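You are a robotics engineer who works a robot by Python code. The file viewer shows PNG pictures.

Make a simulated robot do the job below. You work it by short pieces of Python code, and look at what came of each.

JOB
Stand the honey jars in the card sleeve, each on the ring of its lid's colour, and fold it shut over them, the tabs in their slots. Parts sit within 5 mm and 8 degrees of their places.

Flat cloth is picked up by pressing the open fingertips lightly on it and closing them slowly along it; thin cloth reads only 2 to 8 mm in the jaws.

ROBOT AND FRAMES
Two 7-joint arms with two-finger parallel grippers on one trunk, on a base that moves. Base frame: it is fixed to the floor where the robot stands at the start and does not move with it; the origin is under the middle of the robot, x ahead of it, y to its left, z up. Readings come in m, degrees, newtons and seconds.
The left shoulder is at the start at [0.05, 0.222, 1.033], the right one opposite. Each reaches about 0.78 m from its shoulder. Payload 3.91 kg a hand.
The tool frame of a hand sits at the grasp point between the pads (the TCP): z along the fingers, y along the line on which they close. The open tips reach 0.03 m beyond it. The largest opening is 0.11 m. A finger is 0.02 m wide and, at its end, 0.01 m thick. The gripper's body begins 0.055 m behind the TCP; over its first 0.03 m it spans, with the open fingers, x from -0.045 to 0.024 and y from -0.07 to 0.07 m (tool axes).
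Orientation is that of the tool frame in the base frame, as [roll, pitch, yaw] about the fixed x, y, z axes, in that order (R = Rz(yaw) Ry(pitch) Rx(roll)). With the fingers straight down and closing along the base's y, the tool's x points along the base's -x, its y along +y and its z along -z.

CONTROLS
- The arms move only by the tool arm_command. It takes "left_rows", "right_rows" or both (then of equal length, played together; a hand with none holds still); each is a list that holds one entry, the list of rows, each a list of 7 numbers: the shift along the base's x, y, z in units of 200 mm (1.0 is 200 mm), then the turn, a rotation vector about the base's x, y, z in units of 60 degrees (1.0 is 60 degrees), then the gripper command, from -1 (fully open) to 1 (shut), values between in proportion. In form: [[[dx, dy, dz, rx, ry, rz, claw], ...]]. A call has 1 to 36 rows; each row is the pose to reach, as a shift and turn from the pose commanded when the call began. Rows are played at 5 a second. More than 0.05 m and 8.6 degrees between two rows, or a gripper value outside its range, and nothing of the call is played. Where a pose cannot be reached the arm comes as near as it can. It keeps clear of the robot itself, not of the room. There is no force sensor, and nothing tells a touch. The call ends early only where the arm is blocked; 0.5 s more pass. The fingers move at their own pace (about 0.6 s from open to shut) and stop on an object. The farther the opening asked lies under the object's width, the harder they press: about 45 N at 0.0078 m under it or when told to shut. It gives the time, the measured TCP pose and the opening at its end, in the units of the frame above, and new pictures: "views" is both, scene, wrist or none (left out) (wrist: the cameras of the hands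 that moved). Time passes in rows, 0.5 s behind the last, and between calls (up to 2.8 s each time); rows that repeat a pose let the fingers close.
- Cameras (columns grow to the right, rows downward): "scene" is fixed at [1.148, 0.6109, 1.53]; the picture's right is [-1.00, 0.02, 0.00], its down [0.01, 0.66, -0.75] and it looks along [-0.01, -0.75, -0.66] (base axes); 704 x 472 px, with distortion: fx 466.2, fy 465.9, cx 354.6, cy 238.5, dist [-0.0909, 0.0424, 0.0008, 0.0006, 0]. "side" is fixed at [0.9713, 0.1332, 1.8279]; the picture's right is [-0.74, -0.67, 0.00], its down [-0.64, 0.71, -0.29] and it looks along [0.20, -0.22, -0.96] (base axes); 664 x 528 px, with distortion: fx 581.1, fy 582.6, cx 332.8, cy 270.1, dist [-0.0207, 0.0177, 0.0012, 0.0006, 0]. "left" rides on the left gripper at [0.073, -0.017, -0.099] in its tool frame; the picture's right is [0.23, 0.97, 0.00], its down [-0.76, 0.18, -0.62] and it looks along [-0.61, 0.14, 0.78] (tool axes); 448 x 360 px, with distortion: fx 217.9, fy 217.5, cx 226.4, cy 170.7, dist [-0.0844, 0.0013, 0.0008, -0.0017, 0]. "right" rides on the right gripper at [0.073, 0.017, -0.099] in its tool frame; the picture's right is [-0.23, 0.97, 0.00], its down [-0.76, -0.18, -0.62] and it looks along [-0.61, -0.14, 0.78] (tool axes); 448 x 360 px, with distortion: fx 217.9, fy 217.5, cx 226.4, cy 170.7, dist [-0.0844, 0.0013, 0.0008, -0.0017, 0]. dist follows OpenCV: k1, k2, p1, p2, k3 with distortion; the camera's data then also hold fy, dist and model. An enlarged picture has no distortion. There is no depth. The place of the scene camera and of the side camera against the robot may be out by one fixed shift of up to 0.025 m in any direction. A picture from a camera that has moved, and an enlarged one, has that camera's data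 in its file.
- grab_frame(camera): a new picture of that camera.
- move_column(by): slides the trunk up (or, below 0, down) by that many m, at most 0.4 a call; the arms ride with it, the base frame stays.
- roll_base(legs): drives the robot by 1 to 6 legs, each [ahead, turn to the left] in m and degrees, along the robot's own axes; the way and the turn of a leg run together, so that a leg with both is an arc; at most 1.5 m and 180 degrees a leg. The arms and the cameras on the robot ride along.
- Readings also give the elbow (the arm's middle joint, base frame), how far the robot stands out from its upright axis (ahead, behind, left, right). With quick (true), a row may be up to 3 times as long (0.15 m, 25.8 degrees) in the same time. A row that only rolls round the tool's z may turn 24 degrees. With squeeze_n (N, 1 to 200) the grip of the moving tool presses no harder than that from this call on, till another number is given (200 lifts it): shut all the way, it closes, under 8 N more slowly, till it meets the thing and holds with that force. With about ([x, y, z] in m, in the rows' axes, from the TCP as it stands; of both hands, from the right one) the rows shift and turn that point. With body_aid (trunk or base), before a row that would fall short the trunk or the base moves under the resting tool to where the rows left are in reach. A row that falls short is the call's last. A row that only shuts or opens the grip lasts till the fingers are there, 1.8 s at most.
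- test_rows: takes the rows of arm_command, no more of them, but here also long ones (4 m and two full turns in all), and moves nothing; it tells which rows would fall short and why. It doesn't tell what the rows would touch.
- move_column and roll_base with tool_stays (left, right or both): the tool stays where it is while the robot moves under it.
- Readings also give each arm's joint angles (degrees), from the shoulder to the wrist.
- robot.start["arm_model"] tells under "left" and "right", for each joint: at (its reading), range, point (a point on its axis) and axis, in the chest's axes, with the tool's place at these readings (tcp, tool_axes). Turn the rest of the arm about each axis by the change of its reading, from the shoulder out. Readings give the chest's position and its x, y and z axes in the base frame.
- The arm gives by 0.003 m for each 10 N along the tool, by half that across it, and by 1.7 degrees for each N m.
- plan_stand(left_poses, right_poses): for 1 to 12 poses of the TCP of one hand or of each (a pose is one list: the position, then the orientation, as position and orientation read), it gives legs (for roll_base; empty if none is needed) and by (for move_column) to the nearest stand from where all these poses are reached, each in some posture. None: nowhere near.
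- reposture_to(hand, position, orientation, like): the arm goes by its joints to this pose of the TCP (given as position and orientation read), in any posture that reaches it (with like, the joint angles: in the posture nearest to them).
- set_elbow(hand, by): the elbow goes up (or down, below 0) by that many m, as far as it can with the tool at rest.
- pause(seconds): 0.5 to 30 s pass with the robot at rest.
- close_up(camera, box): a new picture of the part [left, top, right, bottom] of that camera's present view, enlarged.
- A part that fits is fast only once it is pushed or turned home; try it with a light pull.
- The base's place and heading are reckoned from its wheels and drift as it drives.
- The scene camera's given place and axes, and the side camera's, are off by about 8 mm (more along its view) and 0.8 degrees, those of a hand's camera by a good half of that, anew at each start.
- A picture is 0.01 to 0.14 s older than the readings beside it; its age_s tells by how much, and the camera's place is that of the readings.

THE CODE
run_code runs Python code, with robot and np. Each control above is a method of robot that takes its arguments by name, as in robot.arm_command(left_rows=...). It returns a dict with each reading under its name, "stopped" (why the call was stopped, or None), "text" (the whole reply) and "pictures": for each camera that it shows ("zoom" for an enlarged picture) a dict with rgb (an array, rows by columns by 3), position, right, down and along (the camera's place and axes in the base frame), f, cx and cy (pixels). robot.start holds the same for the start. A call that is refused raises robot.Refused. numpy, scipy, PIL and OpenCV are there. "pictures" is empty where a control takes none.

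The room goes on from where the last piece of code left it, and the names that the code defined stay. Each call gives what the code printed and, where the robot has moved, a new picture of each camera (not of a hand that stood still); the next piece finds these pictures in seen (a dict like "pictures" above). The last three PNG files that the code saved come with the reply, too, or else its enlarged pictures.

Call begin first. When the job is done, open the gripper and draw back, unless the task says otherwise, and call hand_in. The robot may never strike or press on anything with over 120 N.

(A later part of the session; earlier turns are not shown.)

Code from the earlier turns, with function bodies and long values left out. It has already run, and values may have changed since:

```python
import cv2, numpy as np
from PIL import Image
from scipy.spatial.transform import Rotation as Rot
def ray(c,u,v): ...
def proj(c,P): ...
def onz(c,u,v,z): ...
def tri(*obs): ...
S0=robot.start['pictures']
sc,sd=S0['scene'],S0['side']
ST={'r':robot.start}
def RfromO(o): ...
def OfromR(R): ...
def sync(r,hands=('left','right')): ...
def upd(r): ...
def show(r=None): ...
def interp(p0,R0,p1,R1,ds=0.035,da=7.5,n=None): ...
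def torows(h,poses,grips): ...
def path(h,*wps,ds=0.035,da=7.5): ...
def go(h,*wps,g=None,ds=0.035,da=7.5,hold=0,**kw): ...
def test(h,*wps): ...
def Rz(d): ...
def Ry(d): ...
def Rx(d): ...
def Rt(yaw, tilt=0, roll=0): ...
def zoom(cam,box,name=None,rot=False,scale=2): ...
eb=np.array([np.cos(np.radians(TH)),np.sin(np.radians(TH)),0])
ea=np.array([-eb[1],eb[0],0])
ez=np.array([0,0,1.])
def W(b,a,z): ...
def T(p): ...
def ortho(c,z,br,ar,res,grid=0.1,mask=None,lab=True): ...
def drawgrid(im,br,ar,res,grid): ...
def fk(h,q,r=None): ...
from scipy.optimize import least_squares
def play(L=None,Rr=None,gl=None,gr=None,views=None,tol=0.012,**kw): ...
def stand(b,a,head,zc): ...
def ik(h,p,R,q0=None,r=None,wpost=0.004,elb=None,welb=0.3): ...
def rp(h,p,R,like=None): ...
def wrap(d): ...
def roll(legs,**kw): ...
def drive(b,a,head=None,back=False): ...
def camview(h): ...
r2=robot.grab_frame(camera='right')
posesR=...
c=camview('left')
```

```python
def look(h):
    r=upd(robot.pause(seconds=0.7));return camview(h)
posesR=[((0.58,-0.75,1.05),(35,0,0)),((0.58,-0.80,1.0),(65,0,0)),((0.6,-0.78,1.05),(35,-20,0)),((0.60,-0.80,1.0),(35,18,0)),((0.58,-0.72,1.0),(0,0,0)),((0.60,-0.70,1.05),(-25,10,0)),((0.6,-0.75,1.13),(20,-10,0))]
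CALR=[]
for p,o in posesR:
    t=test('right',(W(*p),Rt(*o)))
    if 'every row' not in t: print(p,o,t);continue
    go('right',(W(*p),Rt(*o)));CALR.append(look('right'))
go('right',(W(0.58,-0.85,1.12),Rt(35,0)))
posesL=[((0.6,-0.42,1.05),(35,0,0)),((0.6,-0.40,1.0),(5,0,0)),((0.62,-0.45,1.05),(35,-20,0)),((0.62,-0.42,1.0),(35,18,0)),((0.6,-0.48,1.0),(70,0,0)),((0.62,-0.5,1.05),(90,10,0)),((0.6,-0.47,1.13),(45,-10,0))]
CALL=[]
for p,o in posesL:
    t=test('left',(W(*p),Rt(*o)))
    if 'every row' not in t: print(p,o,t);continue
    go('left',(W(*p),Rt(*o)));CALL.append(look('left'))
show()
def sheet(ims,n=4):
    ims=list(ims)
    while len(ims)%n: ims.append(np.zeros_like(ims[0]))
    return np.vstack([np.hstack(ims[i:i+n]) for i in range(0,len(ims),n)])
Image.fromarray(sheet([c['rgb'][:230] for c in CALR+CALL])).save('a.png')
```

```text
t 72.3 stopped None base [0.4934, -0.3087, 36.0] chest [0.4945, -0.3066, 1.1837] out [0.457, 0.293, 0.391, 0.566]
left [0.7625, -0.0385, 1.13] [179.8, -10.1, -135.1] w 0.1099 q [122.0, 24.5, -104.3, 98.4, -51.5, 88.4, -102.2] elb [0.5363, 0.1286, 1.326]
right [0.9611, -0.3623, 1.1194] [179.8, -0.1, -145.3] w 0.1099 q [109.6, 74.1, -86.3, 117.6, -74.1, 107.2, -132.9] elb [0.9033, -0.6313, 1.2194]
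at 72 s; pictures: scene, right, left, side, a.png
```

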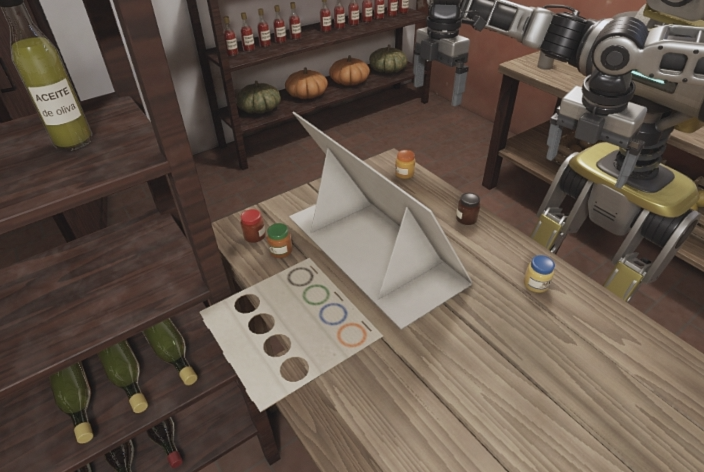

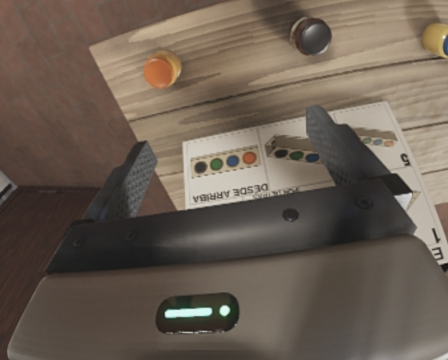

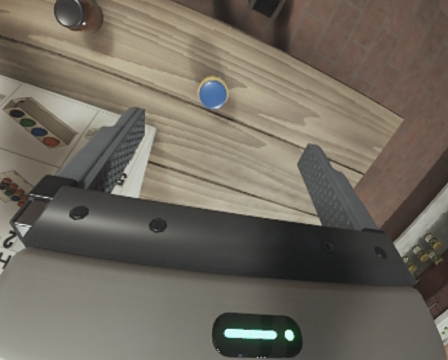

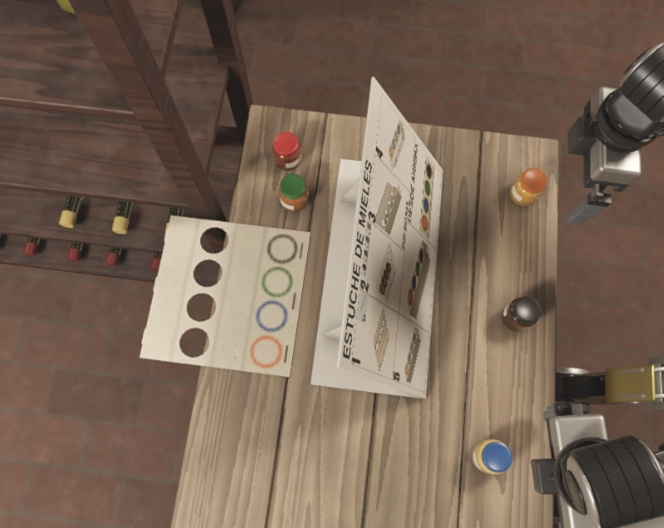

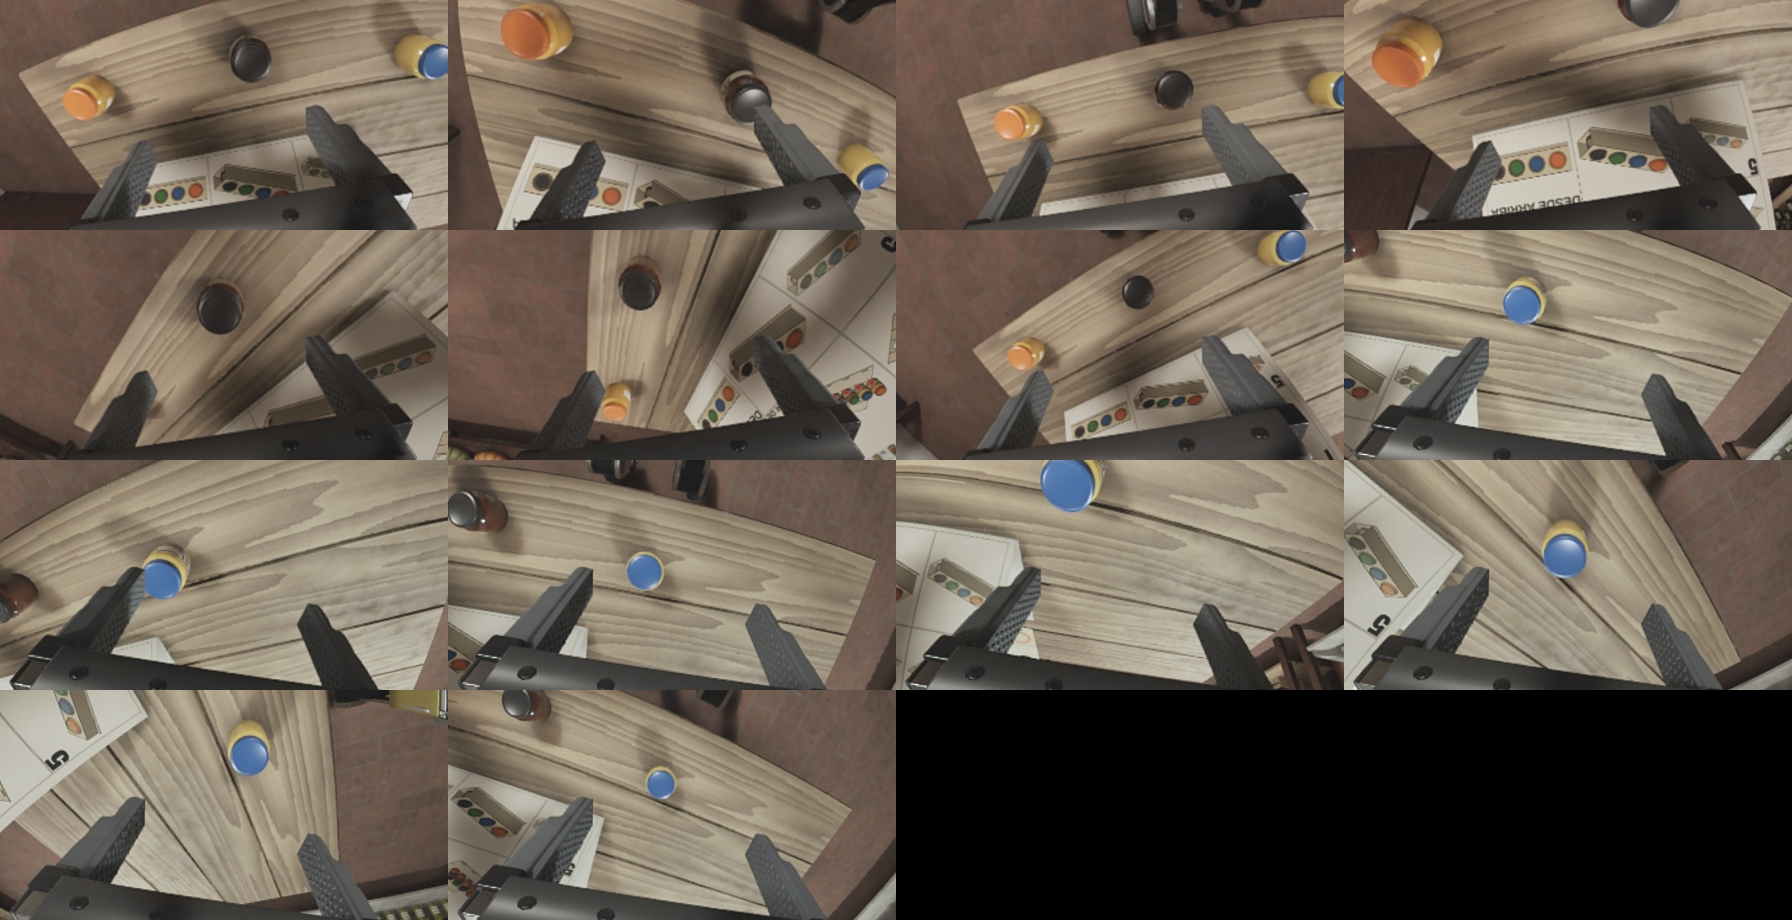

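```python
def tiles(cam,box,step,size):
    out=[]
    for x in np.arange(box[0],box[2],step[0]):
        for y in np.arange(box[1],box[3],step[1]):
            Wd,Hd={'side':(664,528),'scene':(704,472)}.get(cam,(448,360))
            x0=min(x,Wd-size[0]);y0=min(y,Hd-size[1])
            out.append(robot.close_up(camera=cam,box=[int(x0),int(y0),int(x0+size[0]),int(y0+size[1])])['pictures']['zoom'])
    return out
go('left',(W(0.5,-0.25,1.13),Rt(35,0)));go('right',(W(0.5,-0.9,1.12),Rt(35,0)))
SDT=tiles('side',[170,90,560,528],(190,150),(220,175))
print(len(SDT),SDT[0]['rgb'].shape,SDT[0]['f'])
def corr(c,x):
    # x: 3 translation (cam axes), 3 rotation (rad, cam axes)
    Rc=np.stack([c['right'],c['down'],c['along']],1);U,_,Vt=np.linalg.svd(Rc);Rc=U@Vt
    d=dict(c);d['position']=np.array(c['position'])+Rc@x[:3];R2=Rc@Rot.from_rotvec(x[3:6]).as_matrix()
    d['right'],d['down'],d['along']=R2.T;return d
def orthom(cs,z,br,ar,res):
    acc=0;wsum=0
    for c in cs:
        im=ortho(c,z,br,ar,res,0).astype('f4');h_,w_=c['rgb'].shape[:2]
        m=np.zeros((h_,w_),'f4');m[3:-3,3:-3]=1;m=cv2.distanceTransform(m.astype('u1'),cv2.DIST_L2,3)
        m=np.clip(ortho(dict(c,rgb=m),z,br,ar,res,0),0,None)**2
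        acc=acc+im*m[...,None];wsum=wsum+m
    return (acc/np.maximum(wsum,1e-6)[...,None]).clip(0,255).astype('u1')
br,ar,res=(0.48,1.25),(-1.1,-0.25),0.001
REF=orthom(SDT,0.845,br,ar,res)
def gmask(h):
    m=np.full((360,448),255,'u1')
    if h=='right': P=[(0,225),(65,215),(130,138),(160,138),(160,200),(305,182),(300,100),(330,100),(400,165),(448,170),(448,360),(0,360)]
    else: P=[(0,175),(50,170),(120,100),(152,100),(150,190),(300,210),(293,140),(325,138),(385,220),(448,225),(448,360),(0,360)]
    cv2.fillPoly(m,[np.array(P)],0);m[:3]=0;m[:,:3]=0;m[:,-3:]=0;return m
Image.fromarray(np.hstack([REF,ortho(CALR[0],0.845,br,ar,res,0)])).save('a.png')
```

```text
9 (524, 664, 3) 1734.3
at 75 s; pictures: scene, right, left, side, a.png
```

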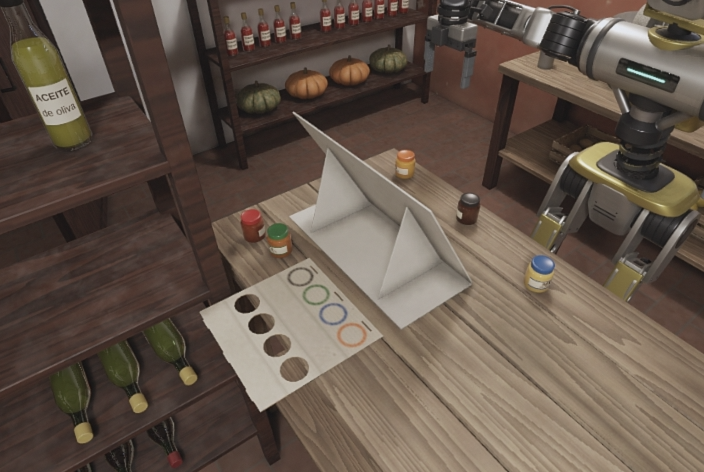

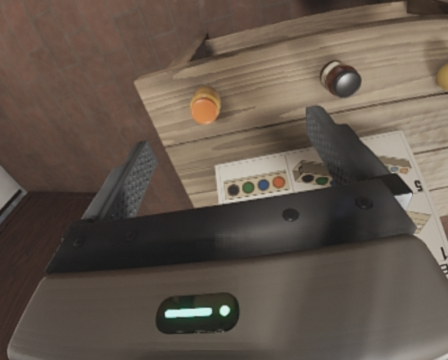

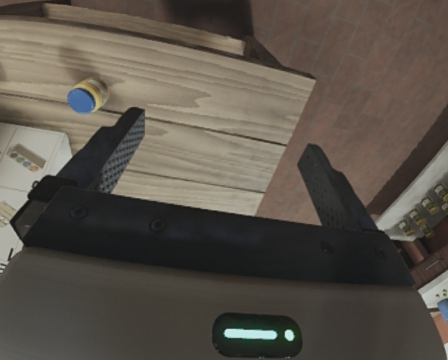

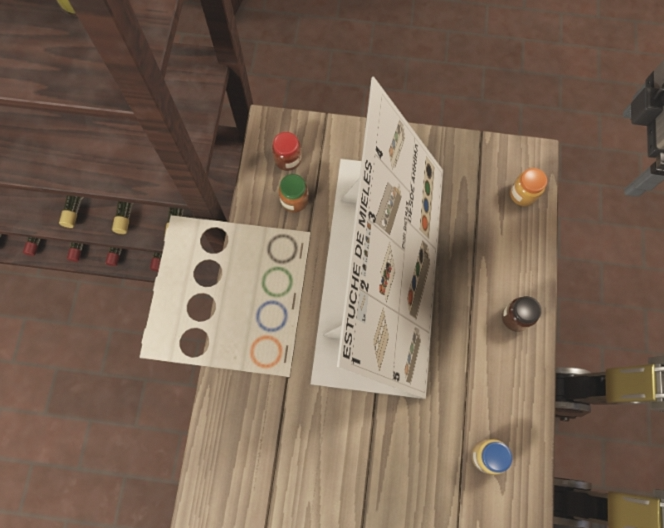

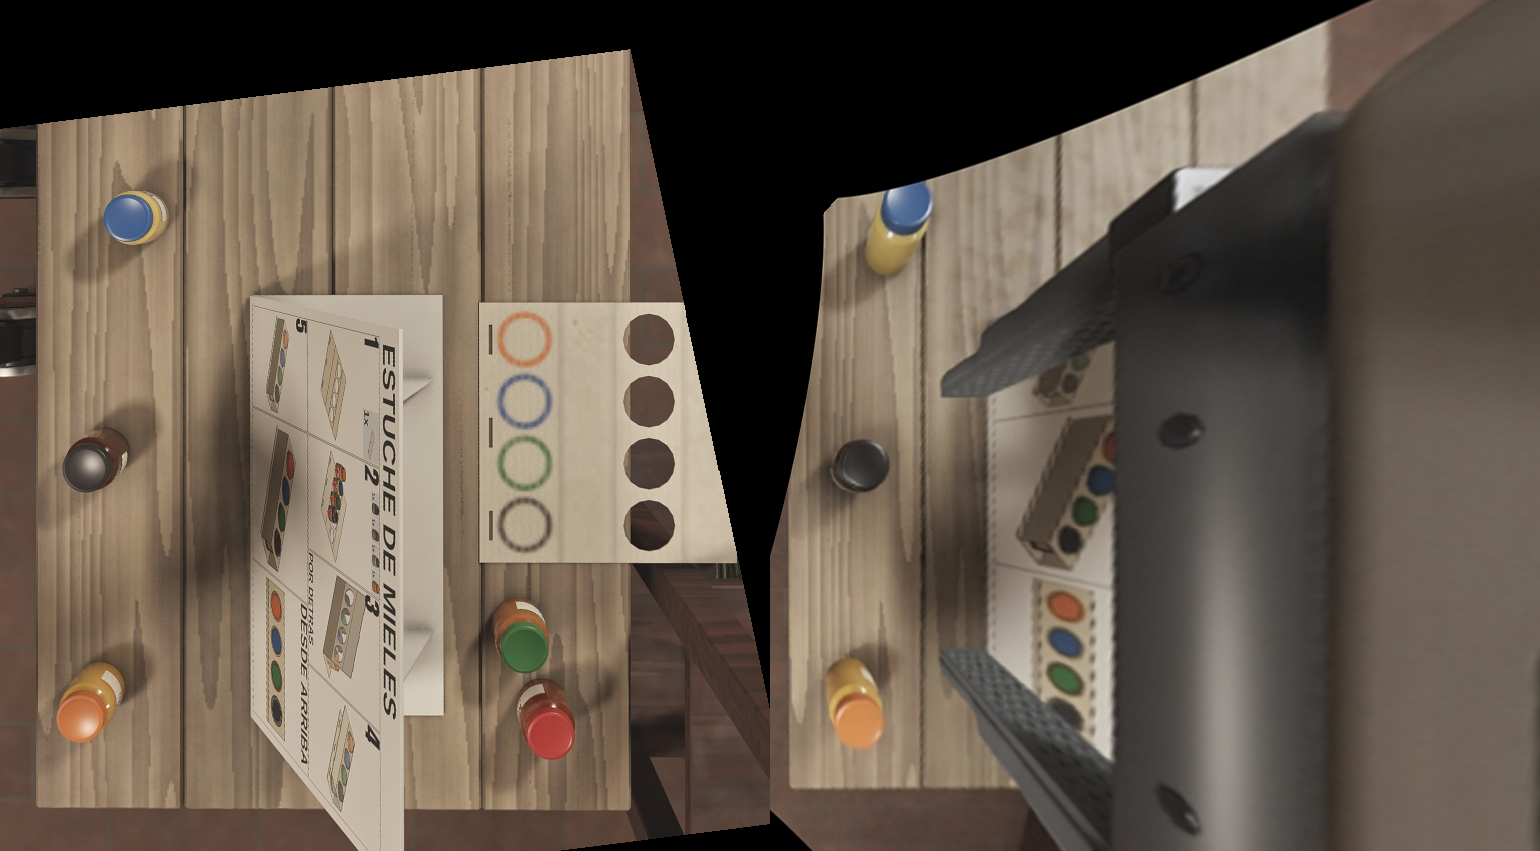

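```python
def hp(im,s1=1.2,s2=7):
    g=np.log(cv2.cvtColor(im,cv2.COLOR_RGB2GRAY).astype('f4')+8)
    return np.clip(cv2.GaussianBlur(g,(0,0),s1)-cv2.GaussianBlur(g,(0,0),s2),-0.08,0.08)
def cylmask(c,m,cyls):
    for (b,a,r_,z0,z1) in cyls:
        t=np.linspace(0,2*np.pi,24);P=np.array([W(b+r_*np.cos(u),a+r_*np.sin(u),z) for u in t for z in(z0,z1)])
        Q=P-c['position'];dep=Q@c['along']
        if (dep<=0.01).any() or (np.hypot(Q@c['right'],Q@c['down'])>1.8*dep).all(): continue
        cv2.fillConvexPoly(m,cv2.convexHull(proj(c,P).clip(-5000,5000).astype('i4')),0)
    return m
def pix(b,a,br,ar,res): return np.array([(b-br[0])/res,(ar[1]-a)/res])
def rectm(m,b0,b1,a0,a1,val,br,ar,res):
    p=pix(b0,a1,br,ar,res).astype(int);q=pix(b1,a0,br,ar,res).astype(int);cv2.rectangle(m,tuple(p.tolist()),tuple(q.tolist()),val,-1)
RM=np.zeros(REF.shape[:2],'u1');rectm(RM,0.51,1.11,-1.065,-0.25,255,br,ar,res);rectm(RM,0.72,1.25,-1.1,-0.53,0,br,ar,res)
RM[cv2.dilate((REF.sum(2)==0).astype('u1'),np.ones((25,25)))>0]=0
for (x,y,rr) in [(135,217,45),(95,460,48),(90,703,55)]: cv2.circle(RM,(x,y),rr,0,-1)
RH=hp(REF)
JN=[(0.605,-0.45,0.038,0.845,0.925),(0.57,-0.685,0.038,0.845,0.925),(0.565,-0.92,0.038,0.845,0.925)]
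def matchview(c,z,cyls,off,RH=RH,RM=RM,br=br,ar=ar,res=res,ps=28,sr=9,step=22,thr=0.6):
    b2=(br[0]+off[0],br[1]+off[0]);a2=(ar[0]+off[1],ar[1]+off[1])
    im=ortho(c,z,b2,a2,res,0)[:RH.shape[0],:RH.shape[1]]
    m=cylmask(c,gmask(c['h']) if c.get('h') in('left','right') and c['rgb'].shape[0]==360 else np.full(c['rgb'].shape[:2],255,'u1'),cyls)
    m=ortho(dict(c,rgb=m),z,b2,a2,res,0)[:RH.shape[0],:RH.shape[1]]>200
    H=hp(im);out=[]
    for y in range(ps+sr,H.shape[0]-ps-sr-1,step):
        for x in range(ps+sr,H.shape[1]-ps-sr-1,step):
            if not RM[y-ps:y+ps+1,x-ps:x+ps+1].all() or not m[y-ps-3:y+ps+4,x-ps-3:x+ps+4].all(): continue
            s=cv2.matchTemplate(H[y-ps-sr:y+ps+sr+1,x-ps-sr:x+ps+sr+1],RH[y-ps:y+ps+1,x-ps:x+ps+1],cv2.TM_CCOEFF_NORMED)
            j,i=np.unravel_index(s.argmax(),s.shape)
            if s[j,i]<thr or min(i,j)<1 or max(i,j)>2*sr-1: continue
            Hs=-np.array([[s[j,i+1]-2*s[j,i]+s[j,i-1],(s[j+1,i+1]+s[j-1,i-1]-s[j+1,i-1]-s[j-1,i+1])/4],[0,s[j+1,i]-2*s[j,i]+s[j-1,i]]]);Hs[1,0]=Hs[0,1]
            ev,V=np.linalg.eigh(Hs)
            if ev[0]<=2e-4: continue
            d=np.linalg.solve(Hs,[(s[j,i+1]-s[j,i-1])/2,(s[j+1,i]-s[j-1,i])/2])
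            if abs(d).max()>1.2: continue
            X=x+i-sr+d[0];Y=y+j-sr+d[1]
            Pw=W(b2[0]+X*res,a2[1]-Y*res,z)
            out.append((br[0]+x*res,ar[1]-y*res,*proj(c,Pw)[0],Hs[0,0],Hs[1,1],X-x,Y-y))
    return np.array(out).reshape(-1,8)
MS=[]
for c in CALR+CALL:
    M=matchview(c,0.845,JN,(-0.018,0.018),ps=22,sr=12,step=14);MS.append(M)
    print(len(M),np.median(M[:,4:],0) if len(M) else '',M[:,6:].std(0) if len(M) else '')
```

```text
14 [ 0.1541  0.002  -4.139   0.2333] [3.1799 7.3933]
8 [ 0.1613  0.0026 -1.449   1.5099] [7.1231 5.9782]
34 [0.1775 0.0013 0.8738 4.432 ] [4.9598 5.8095]
3 [  0.1204   0.0021 -11.1105   8.3908] [0.1186 5.6466]
7 [ 0.1517  0.0061 -6.9202  9.0997] [2.403  5.3187]
71 [ 0.1612  0.0018 -4.6985  7.1966] [3.8241 6.1853]
39 [ 0.1659  0.0008 -5.0466  4.8252] [3.4023 5.9815]
23 [ 0.1648  0.0018 -5.7575  3.4048] [3.2156 6.6661]
16 [0.1938 0.0021 2.2224 7.1731] [3.4883 7.2092]
12 [ 0.1792  0.0011 -0.7608  1.7071] [4.9498 5.168 ]
20 [0.0848 0.0013 6.3802 1.7083] [7.4618 6.3082]
3 [ 0.1666  0.0006  4.8692 -0.1128] [0.4256 4.2227]
4 [0.1694 0.0008 8.1191 5.0579] [0.4    2.9974]
40 [ 0.1556  0.0013 -2.0449  7.0721] [3.676  8.0252]
at 75 s; pictures: none, as the robot has not moved
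```

```python
sift=cv2.SIFT_create(contrastThreshold=0.01,edgeThreshold=15)
def planeimg(c,O,U,V,nu,nv,res_):
    uu,vv=np.meshgrid(np.arange(nu)*res_,np.arange(nv)*res_);P=O+uu[...,None]*U+vv[...,None]*V
    Pf=P.reshape(-1,3);uv=proj(c,Pf);Q=Pf-c['position'];dep=Q@c['along']
    uv[~((dep>0)&(np.hypot(Q@c['right'],Q@c['down'])<1.6*dep))]=-10
    return cv2.remap(c['rgb'],uv[:,0].reshape(uu.shape).astype('f4'),uv[:,1].reshape(uu.shape).astype('f4'),cv2.INTER_CUBIC)
def norm8(im):
    g=np.log(cv2.cvtColor(im,cv2.COLOR_RGB2GRAY).astype('f4')+8);g=cv2.GaussianBlur(g,(0,0),0.8)-cv2.GaussianBlur(g,(0,0),12)
    return (128+127*np.tanh(g*6)).astype('u1')
def feats(c,pl,cyls=()):
    im=planeimg(c,*pl);m=gmask(c['h']) if c.get('h') in('left','right') and c['rgb'].shape[0]==360 else np.full(c['rgb'].shape[:2],255,'u1')
    m=cylmask(c,m,cyls);m=(planeimg(dict(c,rgb=m),*pl)>200).astype('u1');m=cv2.erode(m,np.ones((15,15)))
    k,d=sift.detectAndCompute(norm8(im),m)
    if not k: return None
    xy=np.array([p.pt for p in k]);P=pl[0]+xy[:,:1]*pl[5]*pl[1]+xy[:,1:]*pl[5]*pl[2]
    return dict(xy=xy,d=d,uv=proj(c,P),P=P,ang=np.array([p.angle for p in k]),sz=np.array([p.size for p in k]))
def pairm(f,g,maxd=45):
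    if f is None or g is None: return []
    D=np.linalg.norm(f['d'][:,None]-g['d'][None],axis=2)
    ok=(np.linalg.norm(f['xy'][:,None]-g['xy'][None],axis=2)<maxd)&(abs(wrap(f['ang'][:,None]-g['ang'][None]))<20)&(abs(np.log(f['sz'][:,None]/g['sz'][None]))<0.35)
    D[~ok]=1e4;j=D.argmin(1);d1=D.min(1);d2=np.partition(D,1,axis=1)[:,1]
    i=np.where((d1<260)&(d1<0.8*d2)&(D.argmin(0)[j]==np.arange(len(j))))[0]
    if len(i)<8: return []
    H,inl=cv2.findHomography(f['xy'][i],g['xy'][j[i]],cv2.RANSAC,1.5)
    if inl is None or inl.sum()<8: return []
    return [(a,j[a]) for a,k in zip(i,inl[:,0]) if k]
plT=(W(0.50,-0.06,0.845),eb,-ea,215,980,0.001)
plT2=(W(0.72,-0.06,0.845),eb,-ea,370,450,0.001)
vs=W(0.875,0,1.10)-W(0.712,0,0.848);vs/=np.linalg.norm(vs)
plS=(W(0.712,-0.52,0.848)+vs*0.3,-ea,-vs,420,300,0.001)
VIEWS=CALR+CALL+[dict(c,h='side') for c in SDT]
PAIRS=[]
for pl,cy in((plT,JN),(plT2,JN),(plS,JN)):
    F=[feats(c,pl,cy) for c in VIEWS];n0=len(PAIRS)
    for i in range(len(VIEWS)):
        for j in range(i+1,len(VIEWS)):
            if VIEWS[i]['h']=='side': continue
            for a,b in pairm(F[i],F[j]): PAIRS.append((i,j,*F[i]['uv'][a],*F[j]['uv'][b],pl is not plS))
    print(len(PAIRS)-n0)
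PA=np.array(PAIRS,float)
C=np.zeros((len(VIEWS),)*2,int)
for p in PA: C[int(p[0]),int(p[1])]+=1
print(C[:14])
```

```text
4422
92
Traceback (most recent call last):
  File "code23", line 39, in <module>
    for a,b in pairm(F[i],F[j]): PAIRS.append((i,j,*F[i]['uv'][a],*F[j]['uv'][b],pl is not plS))
               ~~~~~^^^^^^^^^^^
  File "code23", line 22, in pairm
    D[~ok]=1e4;j=D.argmin(1);d1=D.min(1);d2=np.partition(D,1,axis=1)[:,1]
                                            ~~~~~~~~~~~~^^^^^^^^^^^^
ValueError: kth(=1) out of bounds (1)
at 75 s; pictures: none, as the robot has not moved
```

```python
_pm=pairm
def pairm(f,g,maxd=45):
    if f is None or g is None or len(f['xy'])<8 or len(g['xy'])<8: return []
    return _pm(f,g,maxd)
PAIRS=[p for p in PAIRS if p[6]]
F=[feats(c,plS,JN) for c in VIEWS]
for i in range(14):
    for j in range(i+1,len(VIEWS)):
        for a,b in pairm(F[i],F[j]): PAIRS.append((i,j,*F[i]['uv'][a],*F[j]['uv'][b],0))
PA=np.array(PAIRS,float)
C=np.zeros((len(VIEWS),)*2,int)
for p in PA: C[int(p[0]),int(p[1])]+=1
print(C[:14])
def normpts(c,uv):
    K=np.array([[c['f'],0,c['cx']],[0,c.get('fy',c['f']),c['cy']],[0,0,1]],float);d=c.get('dist',None);d=np.zeros(5) if d is None else np.array(d,float)
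    p=cv2.undistortPointsIter(np.array(uv,float).reshape(-1,1,2),K,d,None,None,(3,100,1e-9))[:,0];return np.c_[p,np.ones(len(p))]
I=PA[:,0].astype(int);J=PA[:,1].astype(int);N1=np.zeros((len(PA),3));N2=N1.copy()
for k,c in enumerate(VIEWS):
    if (I==k).any(): N1[I==k]=normpts(c,PA[I==k,2:4])
    if (J==k).any(): N2[J==k]=normpts(c,PA[J==k,4:6])
onT=PA[:,6]>0;ns=np.cross(-ea,-vs);Os=W(0.712,-0.75,0.848)+vs*0.1
def cams(x):
    out=[]
    for k,c in enumerate(VIEWS):
        d=corr(c,x[{'right':slice(0,6),'left':slice(6,12),'side':slice(12,18)}[c['h']]])
        if k<14: d=corr(d,x[22+6*k:28+6*k])
        out.append(d)
    return out
wt=np.minimum(1,np.sqrt(20/C[I,J]))
def resid(x,raw=False):
    cs=cams(x);P=np.array([c['position'] for c in cs]);Rm=np.array([np.stack([c['right'],c['down'],c['along']],1) for c in cs])
    n2=ns+x[19]*ea+x[20]*vs;n2/=np.linalg.norm(n2)
    n=np.where(onT[:,None],ez,n2);d0=np.where(onT,0.845+x[18],Os@n2+x[21])
    def hit(K,N):
        D=np.einsum('nij,nj->ni',Rm[K],N);t=(d0-(P[K]*n).sum(1))/(D*n).sum(1);return P[K]+D*t[:,None]
    e=(hit(I,N1)-hit(J,N2))
    if raw: return e
    pri=np.r_[x[0:3]/0.004,x[3:6]/0.008,x[6:9]/0.004,x[9:12]/0.008,x[12:15]/0.025,x[15:18]/0.015,x[18:22]/0.05,(x[22:].reshape(-1,6)/[.0006,.0006,.0006,.002,.002,.002]).ravel()]
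    e=e/0.0008;nn=np.linalg.norm(e,axis=1);e=e*(wt/np.sqrt(1+(nn/1.5)**2)**0.5)[:,None]
    return np.r_[e.ravel(),pri]
x0=np.zeros(22+6*14);s=least_squares(resid,x0,x_scale=0.003,max_nfev=40);x=s.x
cov=np.linalg.inv(s.jac.T@s.jac);sd_=np.sqrt(np.diag(cov))
for nm,sl in(('right',slice(0,6)),('left',slice(6,12)),('side',slice(12,18)),('planes',slice(18,22))): print(nm,x[sl],sd_[sl])
print(np.median(np.linalg.norm(resid(x,True),axis=1)));print(x[22:].reshape(-1,6).std(0))
XC={'right':x[0:6].copy(),'left':x[6:12].copy(),'side':x[12:18].copy()};ZT=0.845+x[18]
```

```text
[[  0  67  93  49  43  52 116  23   8  18   0   0   0  30   0   0   0  18
   25  39  19  26  33]
 [  0   0  69  71  37  35  36   8  12  21   0   0   0  23   0   0   0  21
   34   0  27  35   0]
 [  0   0   0  31  56  45 108  28  46  57   0   0   0  47   0   0   0  14
   26  43  14  26  35]
 [  0   0   0   0  37  66  39   9   0   0   0   0   0   0   0   0   0  16
   16   0  18  14   0]
 [  0   0   0   0   0  32  49   0   0   0   0   0   0   9   0   0   0   0
   31   0   9  22   0]
 [  0   0   0   0   0   0  58  14   0   0  16   0   0   0   0   0   0  13
   27   0  12  15   0]
 [  0   0   0   0   0   0   0  25   0  17   0   0   0  43   0   0   0  12
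   34  32   0  33  24]
 [  0   0   0   0   0   0   0   0 146 195 156  38  24 186   0   0   0   0
   30  40   0  23  36]
 [  0   0   0   0   0   0   0   0   0 159 148  21  21 102   0   0   0   0
   15  44   0  15  33]
 [  0   0   0   0   0   0   0   0   0   0  39  37  41 211   0   0   0   0
   46  53   0  52  40]
 [  0   0   0   0   0   0   0   0   0   0   0   0  10  44   0   0   0   0
   11  13   0   0   0]
 [  0   0   0   0   0   0   0   0   0   0   0   0  35  45   0   0   0   0
    0   0   0   0   0]
 [  0   0   0   0   0   0   0   0   0   0   0   0   0  34   0   0   0   0
    9   0   0   0   0]
 [  0   0   0   0   0   0   0   0   0   0   0   0   0   0   0   0   0   0
   35  50   0  31  39]]
right [ 0.0037  0.005  -0.0038 -0.0038 -0.0014 -0.0031] [0.0007 0.0008 0.0009 0.0013 0.0017 0.0016]
left [-0.0027  0.0017 -0.0006 -0.0014 -0.0005  0.0037] [0.0007 0.0008 0.0009 0.0014 0.0017 0.0017]
side [ 0.0095 -0.0073  0.0325 -0.0048  0.007  -0.004 ] [0.0017 0.0015 0.0021 0.0013 0.0017 0.0019]
planes [-0.0206  0.005   0.0536  0.0081] [0.0012 0.0023 0.0029 0.0008]
0.0005914421650760485
[0.0004 0.0006 0.0004 0.0016 0.0016 0.0011]
at 75 s; pictures: none, as the robot has not moved
```

```python
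from scipy.optimize import minimize
from scipy.ndimage import map_coordinates
CV=cams(x)
def fixc(c,h=None): return corr(c,XC[h or c['h']])
def silpts(c,b,a,r_,z0,z1,n=48):
    t=np.linspace(0,2*np.pi,n,endpoint=False);rad=np.cos(t)[:,None]*eb+np.sin(t)[:,None]*ea
    C0=W(b,a,0);v=np.array(c['position'])-C0;v[2]=0
    near=(rad@v)>r_
    P=C0+rad*r_;P[:,2]=np.where(near,z0,z1)
    uv=proj(c,P);tg=proj(c,P+np.cross(ez,rad)*1e-4)-uv;nr=np.c_[tg[:,1],-tg[:,0]];nr/=np.linalg.norm(nr,axis=1)[:,None]
    return uv,nr,near
def prep(c,s=0.7):
    key='_p%s'%s
    if key not in c:
        im=np.sqrt(c['rgb'].astype('f4'));c[key]=cv2.GaussianBlur(im,(0,0),s)
        c['_m']=gmask(c['h']) if c.get('h') in('left','right') and c['rgb'].shape[0]==360 else np.full(c['rgb'].shape[:2],255,'u1')
    return c[key]
def samp(im,uv): return cv2.remap(im,uv[:,0].astype('f4')[None],uv[:,1].astype('f4')[None],cv2.INTER_LINEAR)[0]
def samp2(im,uv): return np.stack([map_coordinates(im[...,k],[uv[:,1],uv[:,0]],order=1,mode='nearest') for k in range(3)],1)
def fitlid(cs,init,fix=()):
    init=np.array(init,float);use=[]
    for c in cs:
        prep(c);uv,_,_=silpts(c,*init)
        if (W(*init[:2],init[4])-c['position'])@c['along']<0.03: continue
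        ok=samp(c['_m'],uv)>200
        if ok.mean()>0.85: use.append(c)
    free=[i for i in range(5) if i not in fix];p=init.copy()
    for s_ in(2.0,0.7):
        def f(y):
            q=p.copy();q[free]+=y*0.001;tot=0
            for c in use:
                uv,nr,near=silpts(c,*q);im=prep(c,s_);g=np.linalg.norm(samp2(im,uv+nr*s_)-samp2(im,uv-nr*s_),axis=1);tot+=np.minimum(g,3.0).mean()
            return -tot
        o=minimize(f,np.zeros(len(free)),method='Nelder-Mead',options=dict(initial_simplex=np.vstack([np.zeros(len(free)),2*np.eye(len(free))]),xatol=0.03,fatol=1e-4));p[free]+=o.x*0.001
    return p,use
def crop(c,P,half,size=200,draw=()):
    uv=proj(c,P)[0];k=c['f']*half/np.linalg.norm(P-c['position'])*1.15;sc_=size/(2*k)
    M=np.array([[sc_,0,size/2-uv[0]*sc_],[0,sc_,size/2-uv[1]*sc_]]);im=cv2.warpAffine(c['rgb'],M,(size,size),flags=cv2.INTER_CUBIC)
    for d in draw:
        for u in d@M[:,:2].T+M[:,2]: cv2.circle(im,(int(round(u[0]*16)),int(round(u[1]*16))),12,(0,255,0),-1,cv2.LINE_AA,4)
    return im
ini={'blue':tri((CV[7],178,76),(CV[9],197,112),(CV[13],213,93))[0],'black':tri((CV[0],252,61),(CV[2],278,91),(CV[5],190,62))[0],'orange':tri((CV[0],81,99),(CV[2],115,124),(CV[6],127,127))[0]}
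ims=[];JAR={}
for k,P in ini.items():
    b,a,z=T(P);p,use=fitlid(CV,[b,a,0.021,z-0.009,z+0.002]);print(k,T(P),p,len(use));JAR[k]=p
    ims+=([crop(c,W(p[0],p[1],p[4]-0.02),0.05,220,[silpts(c,*p,n=24)[0]]) for c in use]+[np.zeros((220,220,3),'u1')]*8)[:8]
Image.fromarray(sheet(ims,8)).save('a.png')
```

```text
blue [ 0.6087 -0.4802  0.8831] [ 0.6097 -0.4808  0.0219  0.8746  0.8847] 7
black [ 0.5715 -0.7153  0.8814] [ 0.5717 -0.7147  0.0249  0.8654  0.8718] 7
orange [ 0.5683 -0.9625  0.8499] [ 0.5731 -0.967   0.0237  0.8477  0.8595] 7
at 75 s; pictures: a.png
```

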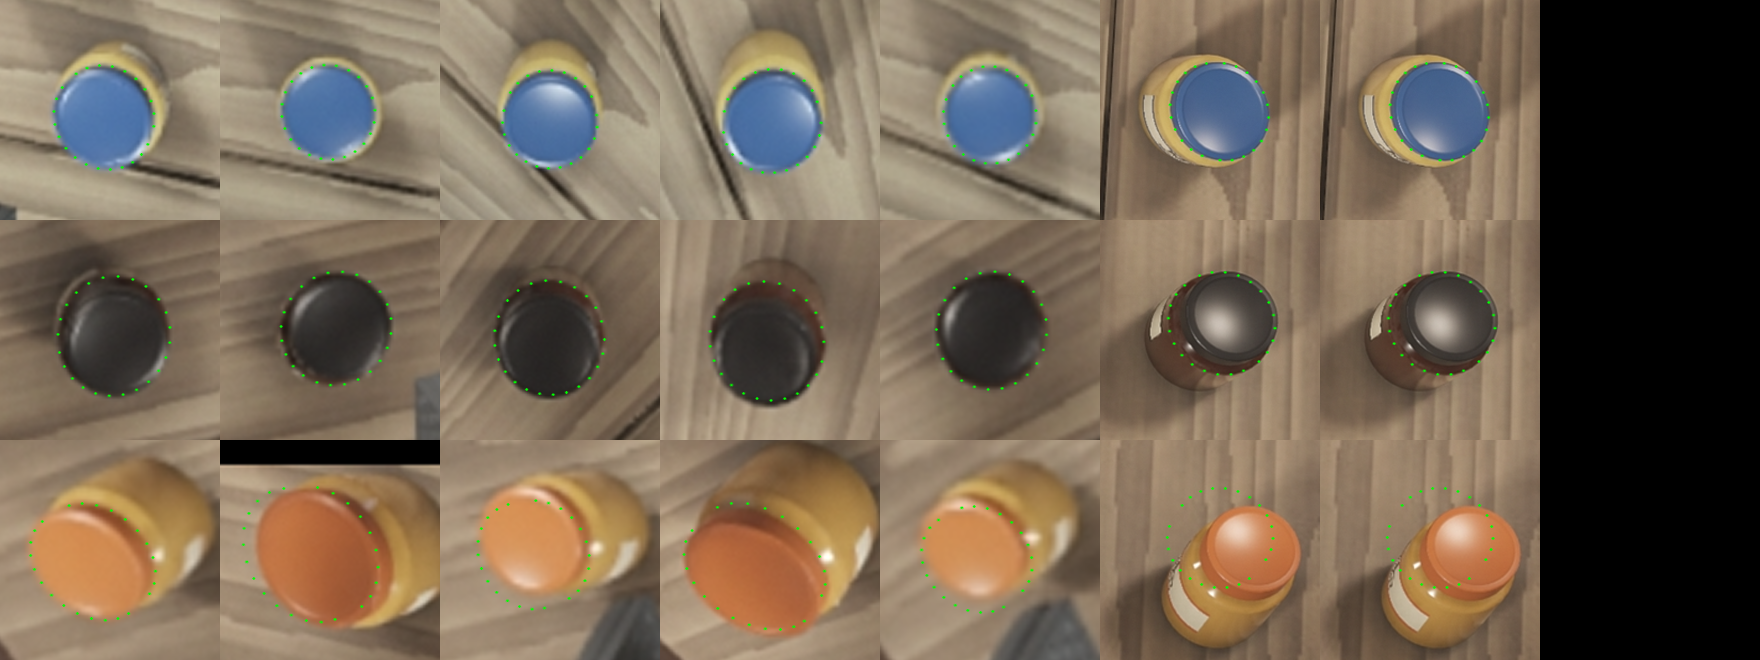

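```python
ims=[]
for k,P in {'orange':onz(CV[2],115,124,0.885),'black':W(0.5717,-0.7147,0.885)}.items():
    b,a,z=T(P);p,use=fitlid(CV,[b,a,0.0215,0.875,0.885],fix=(2,3) if k=='black' else ());print(k,T(P),p,len(use));JAR[k]=p
    ims+=([crop(c,W(p[0],p[1],p[4]-0.02),0.05,220,[silpts(c,*p,n=24)[0]]) for c in use]+[np.zeros((220,220,3),'u1')]*8)[:7]
Image.fromarray(sheet(ims,7)).save('a.png')
ims=[zoom('scene',[u-30,v-22,u+30,v+22])['rgb'][::2,::2] for u,v in[(540,274),(468,208),(405,165),(279,240),(252,226)]]
ims=[i[:230,:340] for i in ims]
Image.fromarray(sheet(ims,3)).save('b.png')
z=zoom('side',[365,240,410,310]);im=planeimg(fixc(z,'side'),W(0.72,-0.64,0.828)+vs*0.25,-ea,-vs,600,600,0.0002)
Image.fromarray(im).save('c.png')
```

```text
orange [ 0.5679 -0.9413  0.885 ] [ 0.5662 -0.9449  0.02    0.8738  0.8889] 8
black [ 0.5717 -0.7147  0.885 ] [ 0.5719 -0.7142  0.0215  0.875   0.8867] 7
at 75 s; pictures: a.png, b.png, c.png
```

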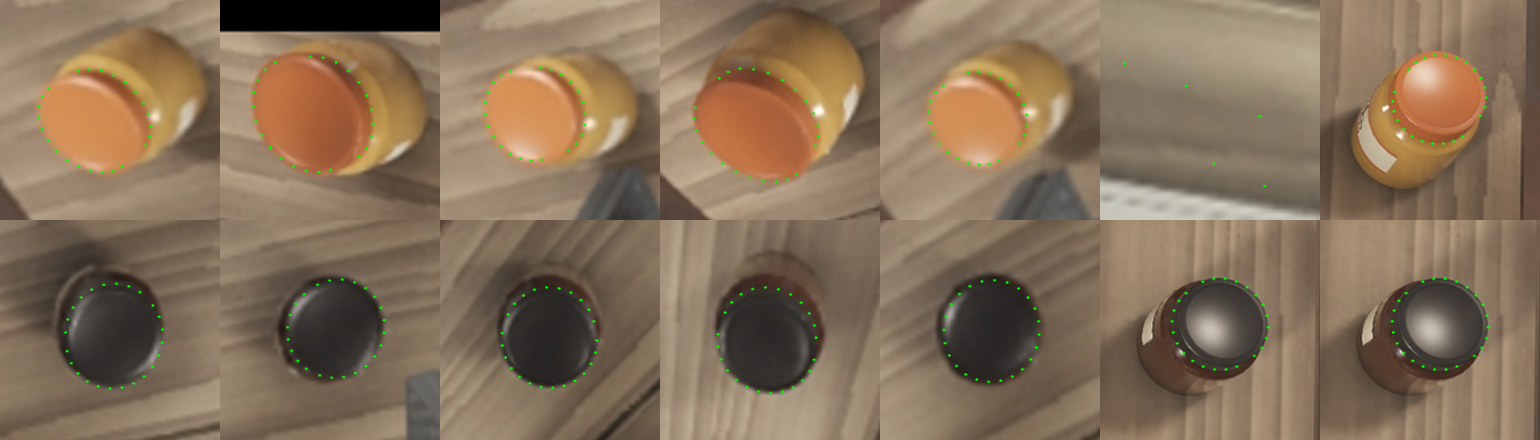

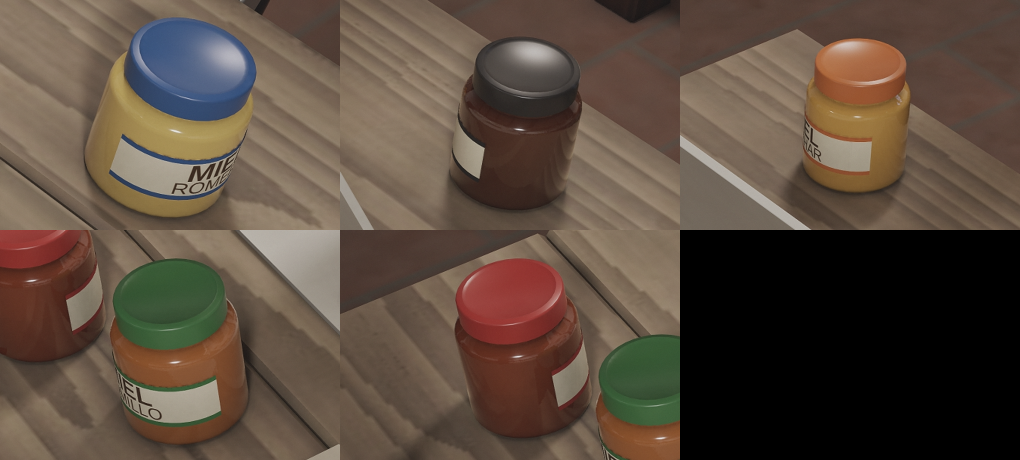

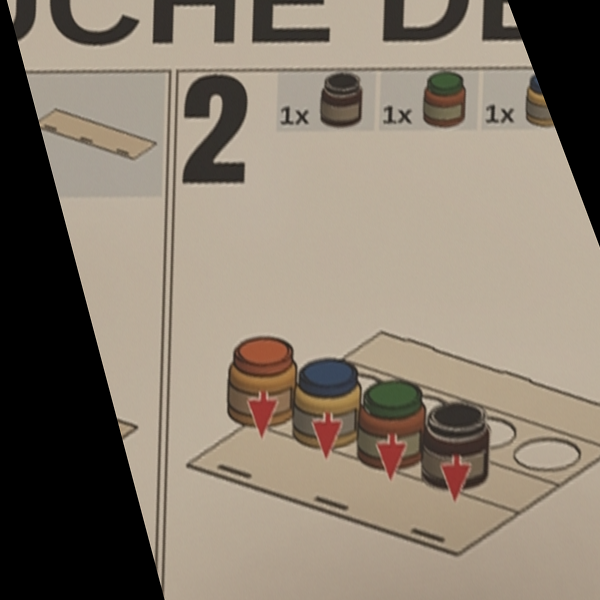

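```python
SCT=tiles('scene',[190,130,600,440],(200,130),(230,154))
SD=[fixc(c,'side') for c in SDT]
def campose_fit(c0,P,uvn,prior_t=0.03,prior_r=0.02):
    def f(y):
        c=corr(c0,y);Q=P-c['position'];Rm=np.stack([c['right'],c['down'],c['along']],1);q=Q@Rm
        e=(q[:,:2]/q[:,2:]-uvn[:,:2])*q[:,2:]/0.0007
        e=e/(1+(np.linalg.norm(e,axis=1)[:,None]/1.5)**2)**0.25
        return np.r_[e.ravel(),y[:3]/prior_t,y[3:]/prior_r]
    s=least_squares(f,np.zeros(6),x_scale=0.01);return s.x,np.sqrt(np.diag(np.linalg.inv(s.jac.T@s.jac))),np.median(abs(s.fun[:-6]))*0.7
plA=(W(0.48,-0.25,ZT),eb,-ea,640,820,0.001)
FS=[feats(dict(c,h='side'),plA) for c in SD]
y=np.zeros(6)
for it in range(2):
    Ps=[];Us=[]
    for c in SCT:
        c2=corr(c,y);c2['h']='scene';f=feats(c2,plA)
        for g in FS:
            for a,b in pairm(f,g,60 if it==0 else 10):
                t=T(g['P'][b])
                if t[0]<0.5 or t[0]>1.09 or (t[0]>0.7 and t[0]<0.93 and t[1]<-0.53): continue
                Ps.append(g['P'][b]);Us.append(normpts(c,[f['uv'][a]])[0])
    y,e,m=campose_fit(SCT[0],np.array(Ps),np.array(Us));print(len(Ps),y,e,m)
XC['scene']=y
SC=[fixc(c,'scene') for c in SCT]
br2,ar2=(0.9,1.25),(-1.0,-0.5)
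zc1=[fixc(c,'side') for c in tiles('side',[130,130,330,390],(100,85),(115,92))]
A=orthom(zc1,ZT+0.0015,br2,ar2,0.0005);B=orthom(SC,ZT+0.0015,br2,ar2,0.0005)
drawgrid(A,br2,ar2,0.0005,0.05);drawgrid(B,br2,ar2,0.0005,0.05)
Image.fromarray(np.hstack([A,B])).save('a.png')
```

```text
2287 [ 0.0018 -0.01    0.0156 -0.0113 -0.0105  0.0075] [0.0001 0.0002 0.0001 0.0002 0.0001 0.0001] 0.2283571805576758
2726 [ 0.0018 -0.01    0.0157 -0.0113 -0.0105  0.0076] [0.0001 0.0001 0.0001 0.0001 0.0001 0.0001] 0.21990004965040044
at 75 s; pictures: a.png
```

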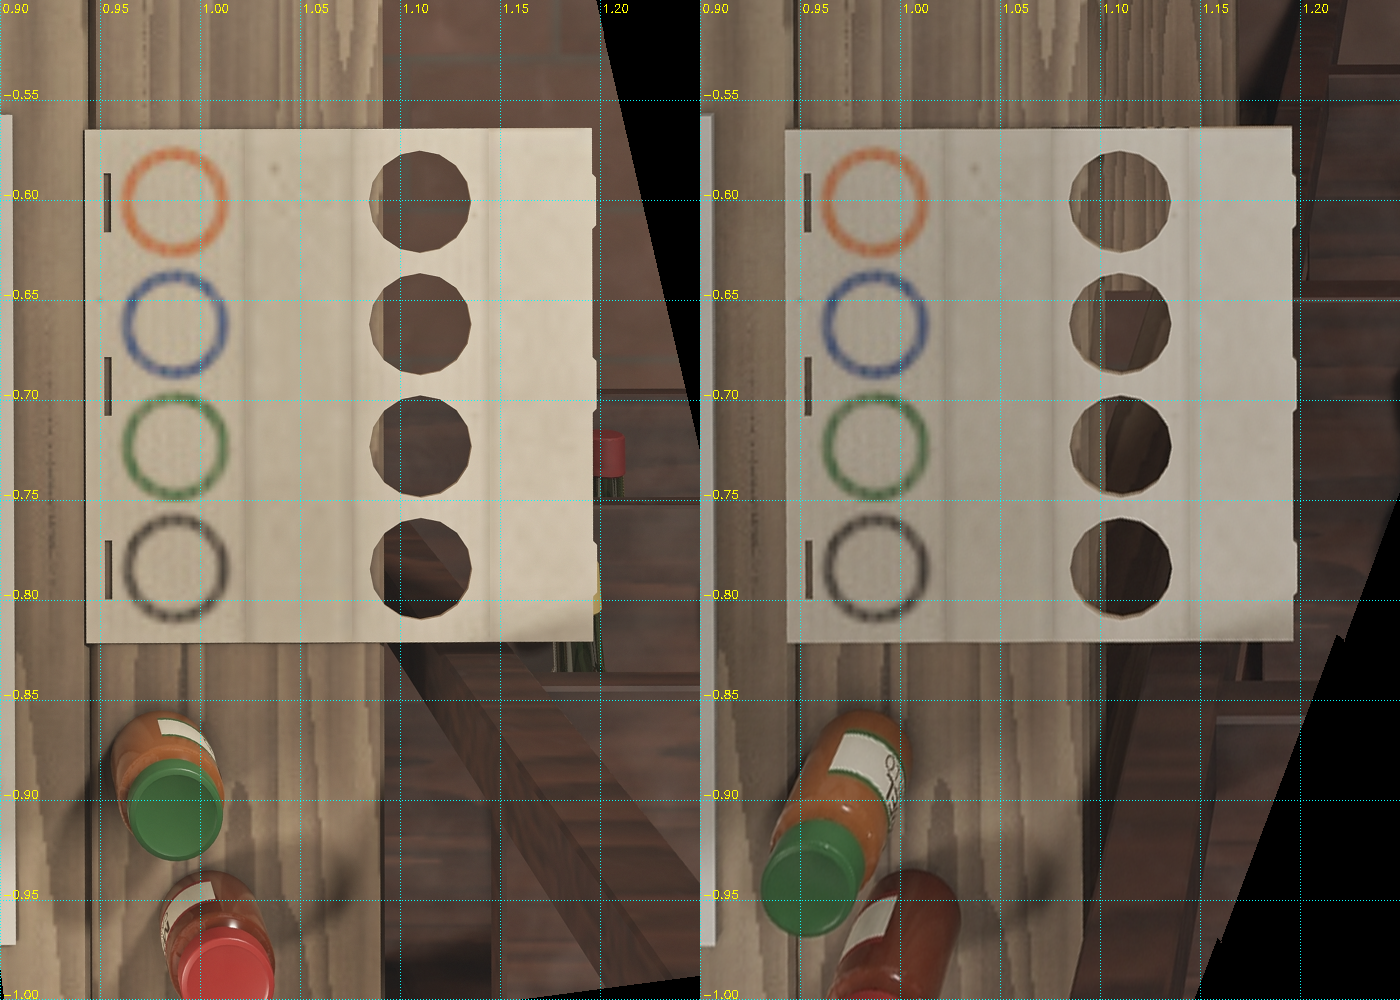

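```python
def zoomat(cam,P,half,name=None):
    c0=fixc(S0[cam],cam);uv=proj(c0,P)[0];k=c0['f']*half/np.linalg.norm(P-c0['position'])
    Wd,Hd={'side':(664,528),'scene':(704,472)}[cam];kx=k*Wd/Hd
    box=[max(0,uv[0]-kx),max(0,uv[1]-k),min(Wd,uv[0]+kx),min(Hd,uv[1]+k)]
    c=fixc(zoom(cam,box,name,scale=1),cam);c['h']=cam;return c
def small(c,k):
    d={a:b for a,b in c.items() if not a.startswith('_')};d['rgb']=cv2.resize(c['rgb'],None,fx=k,fy=k,interpolation=cv2.INTER_AREA)
    d['f']=c['f']*k;d['cx']=(c['cx']+0.5)*k-0.5;d['cy']=(c['cy']+0.5)*k-0.5;return d
def unwrap(c,b,a,r_,z0,z1):
    th=np.radians(np.arange(0,360,0.5));zz=np.linspace(z1,z0,70);TT,ZZ=np.meshgrid(th,zz)
    n=np.cos(TT)[...,None]*eb+np.sin(TT)[...,None]*ea;P=W(b,a,0)+n*r_+ZZ[...,None]*ez
    uv=proj(c,P.reshape(-1,3));vis=((c['position']-P)*n).sum(2)>0
    im=cv2.remap(c['rgb'],uv[:,0].reshape(TT.shape).astype('f4'),uv[:,1].reshape(TT.shape).astype('f4'),cv2.INTER_LINEAR);im[~vis]=0
    for d in range(0,360,30): cv2.line(im,(2*d,0),(2*d,8),(0,255,255));cv2.putText(im,str(d),(2*d+2,12),0,0.35,(0,255,255))
    return im
J0={'blue':(0.6097,-0.4808),'black':(0.5717,-0.7147),'orange':(0.5662,-0.9449),'green':(0.981,-0.879),'red':(1.005,-0.959)}
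ims=[];un=[];JZ={}
for k,(b,a) in J0.items():
    cs=[zoomat(cam,W(b,a,0.86),0.06) for cam in('side','scene')];JZ[k]=cs;cs2=[small(c,0.35) for c in cs]
    p,use=fitlid(cs2,[b,a,0.0215,0.875,0.885]);print(k,p);JAR[k]=p
    ims+=[crop(c,W(p[0],p[1],0.86),0.045,330,[silpts(c,*p,n=36)[0],silpts(c,p[0],p[1],0.0255,ZT+0.003,ZT+0.043,n=36)[0]]) for c in cs]
    un.append(np.hstack([unwrap(c,p[0],p[1],0.0255,ZT,ZT+0.045) for c in cs]))
Image.fromarray(sheet(ims[0::2]+ims[1::2],5)).save('a.png');Image.fromarray(np.vstack(un)).save('b.png')
```

```text
blue [ 0.6095 -0.4808  0.022   0.8741  0.8843]
black [ 0.5731 -0.7134  0.0251  0.8717  0.8805]
orange [ 0.5666 -0.947   0.0221  0.8743  0.8843]
green [ 0.9804 -0.8809  0.022   0.8736  0.8838]
red [ 1.0047 -0.9606  0.022   0.8737  0.8836]
at 75 s; pictures: a.png, b.png
```

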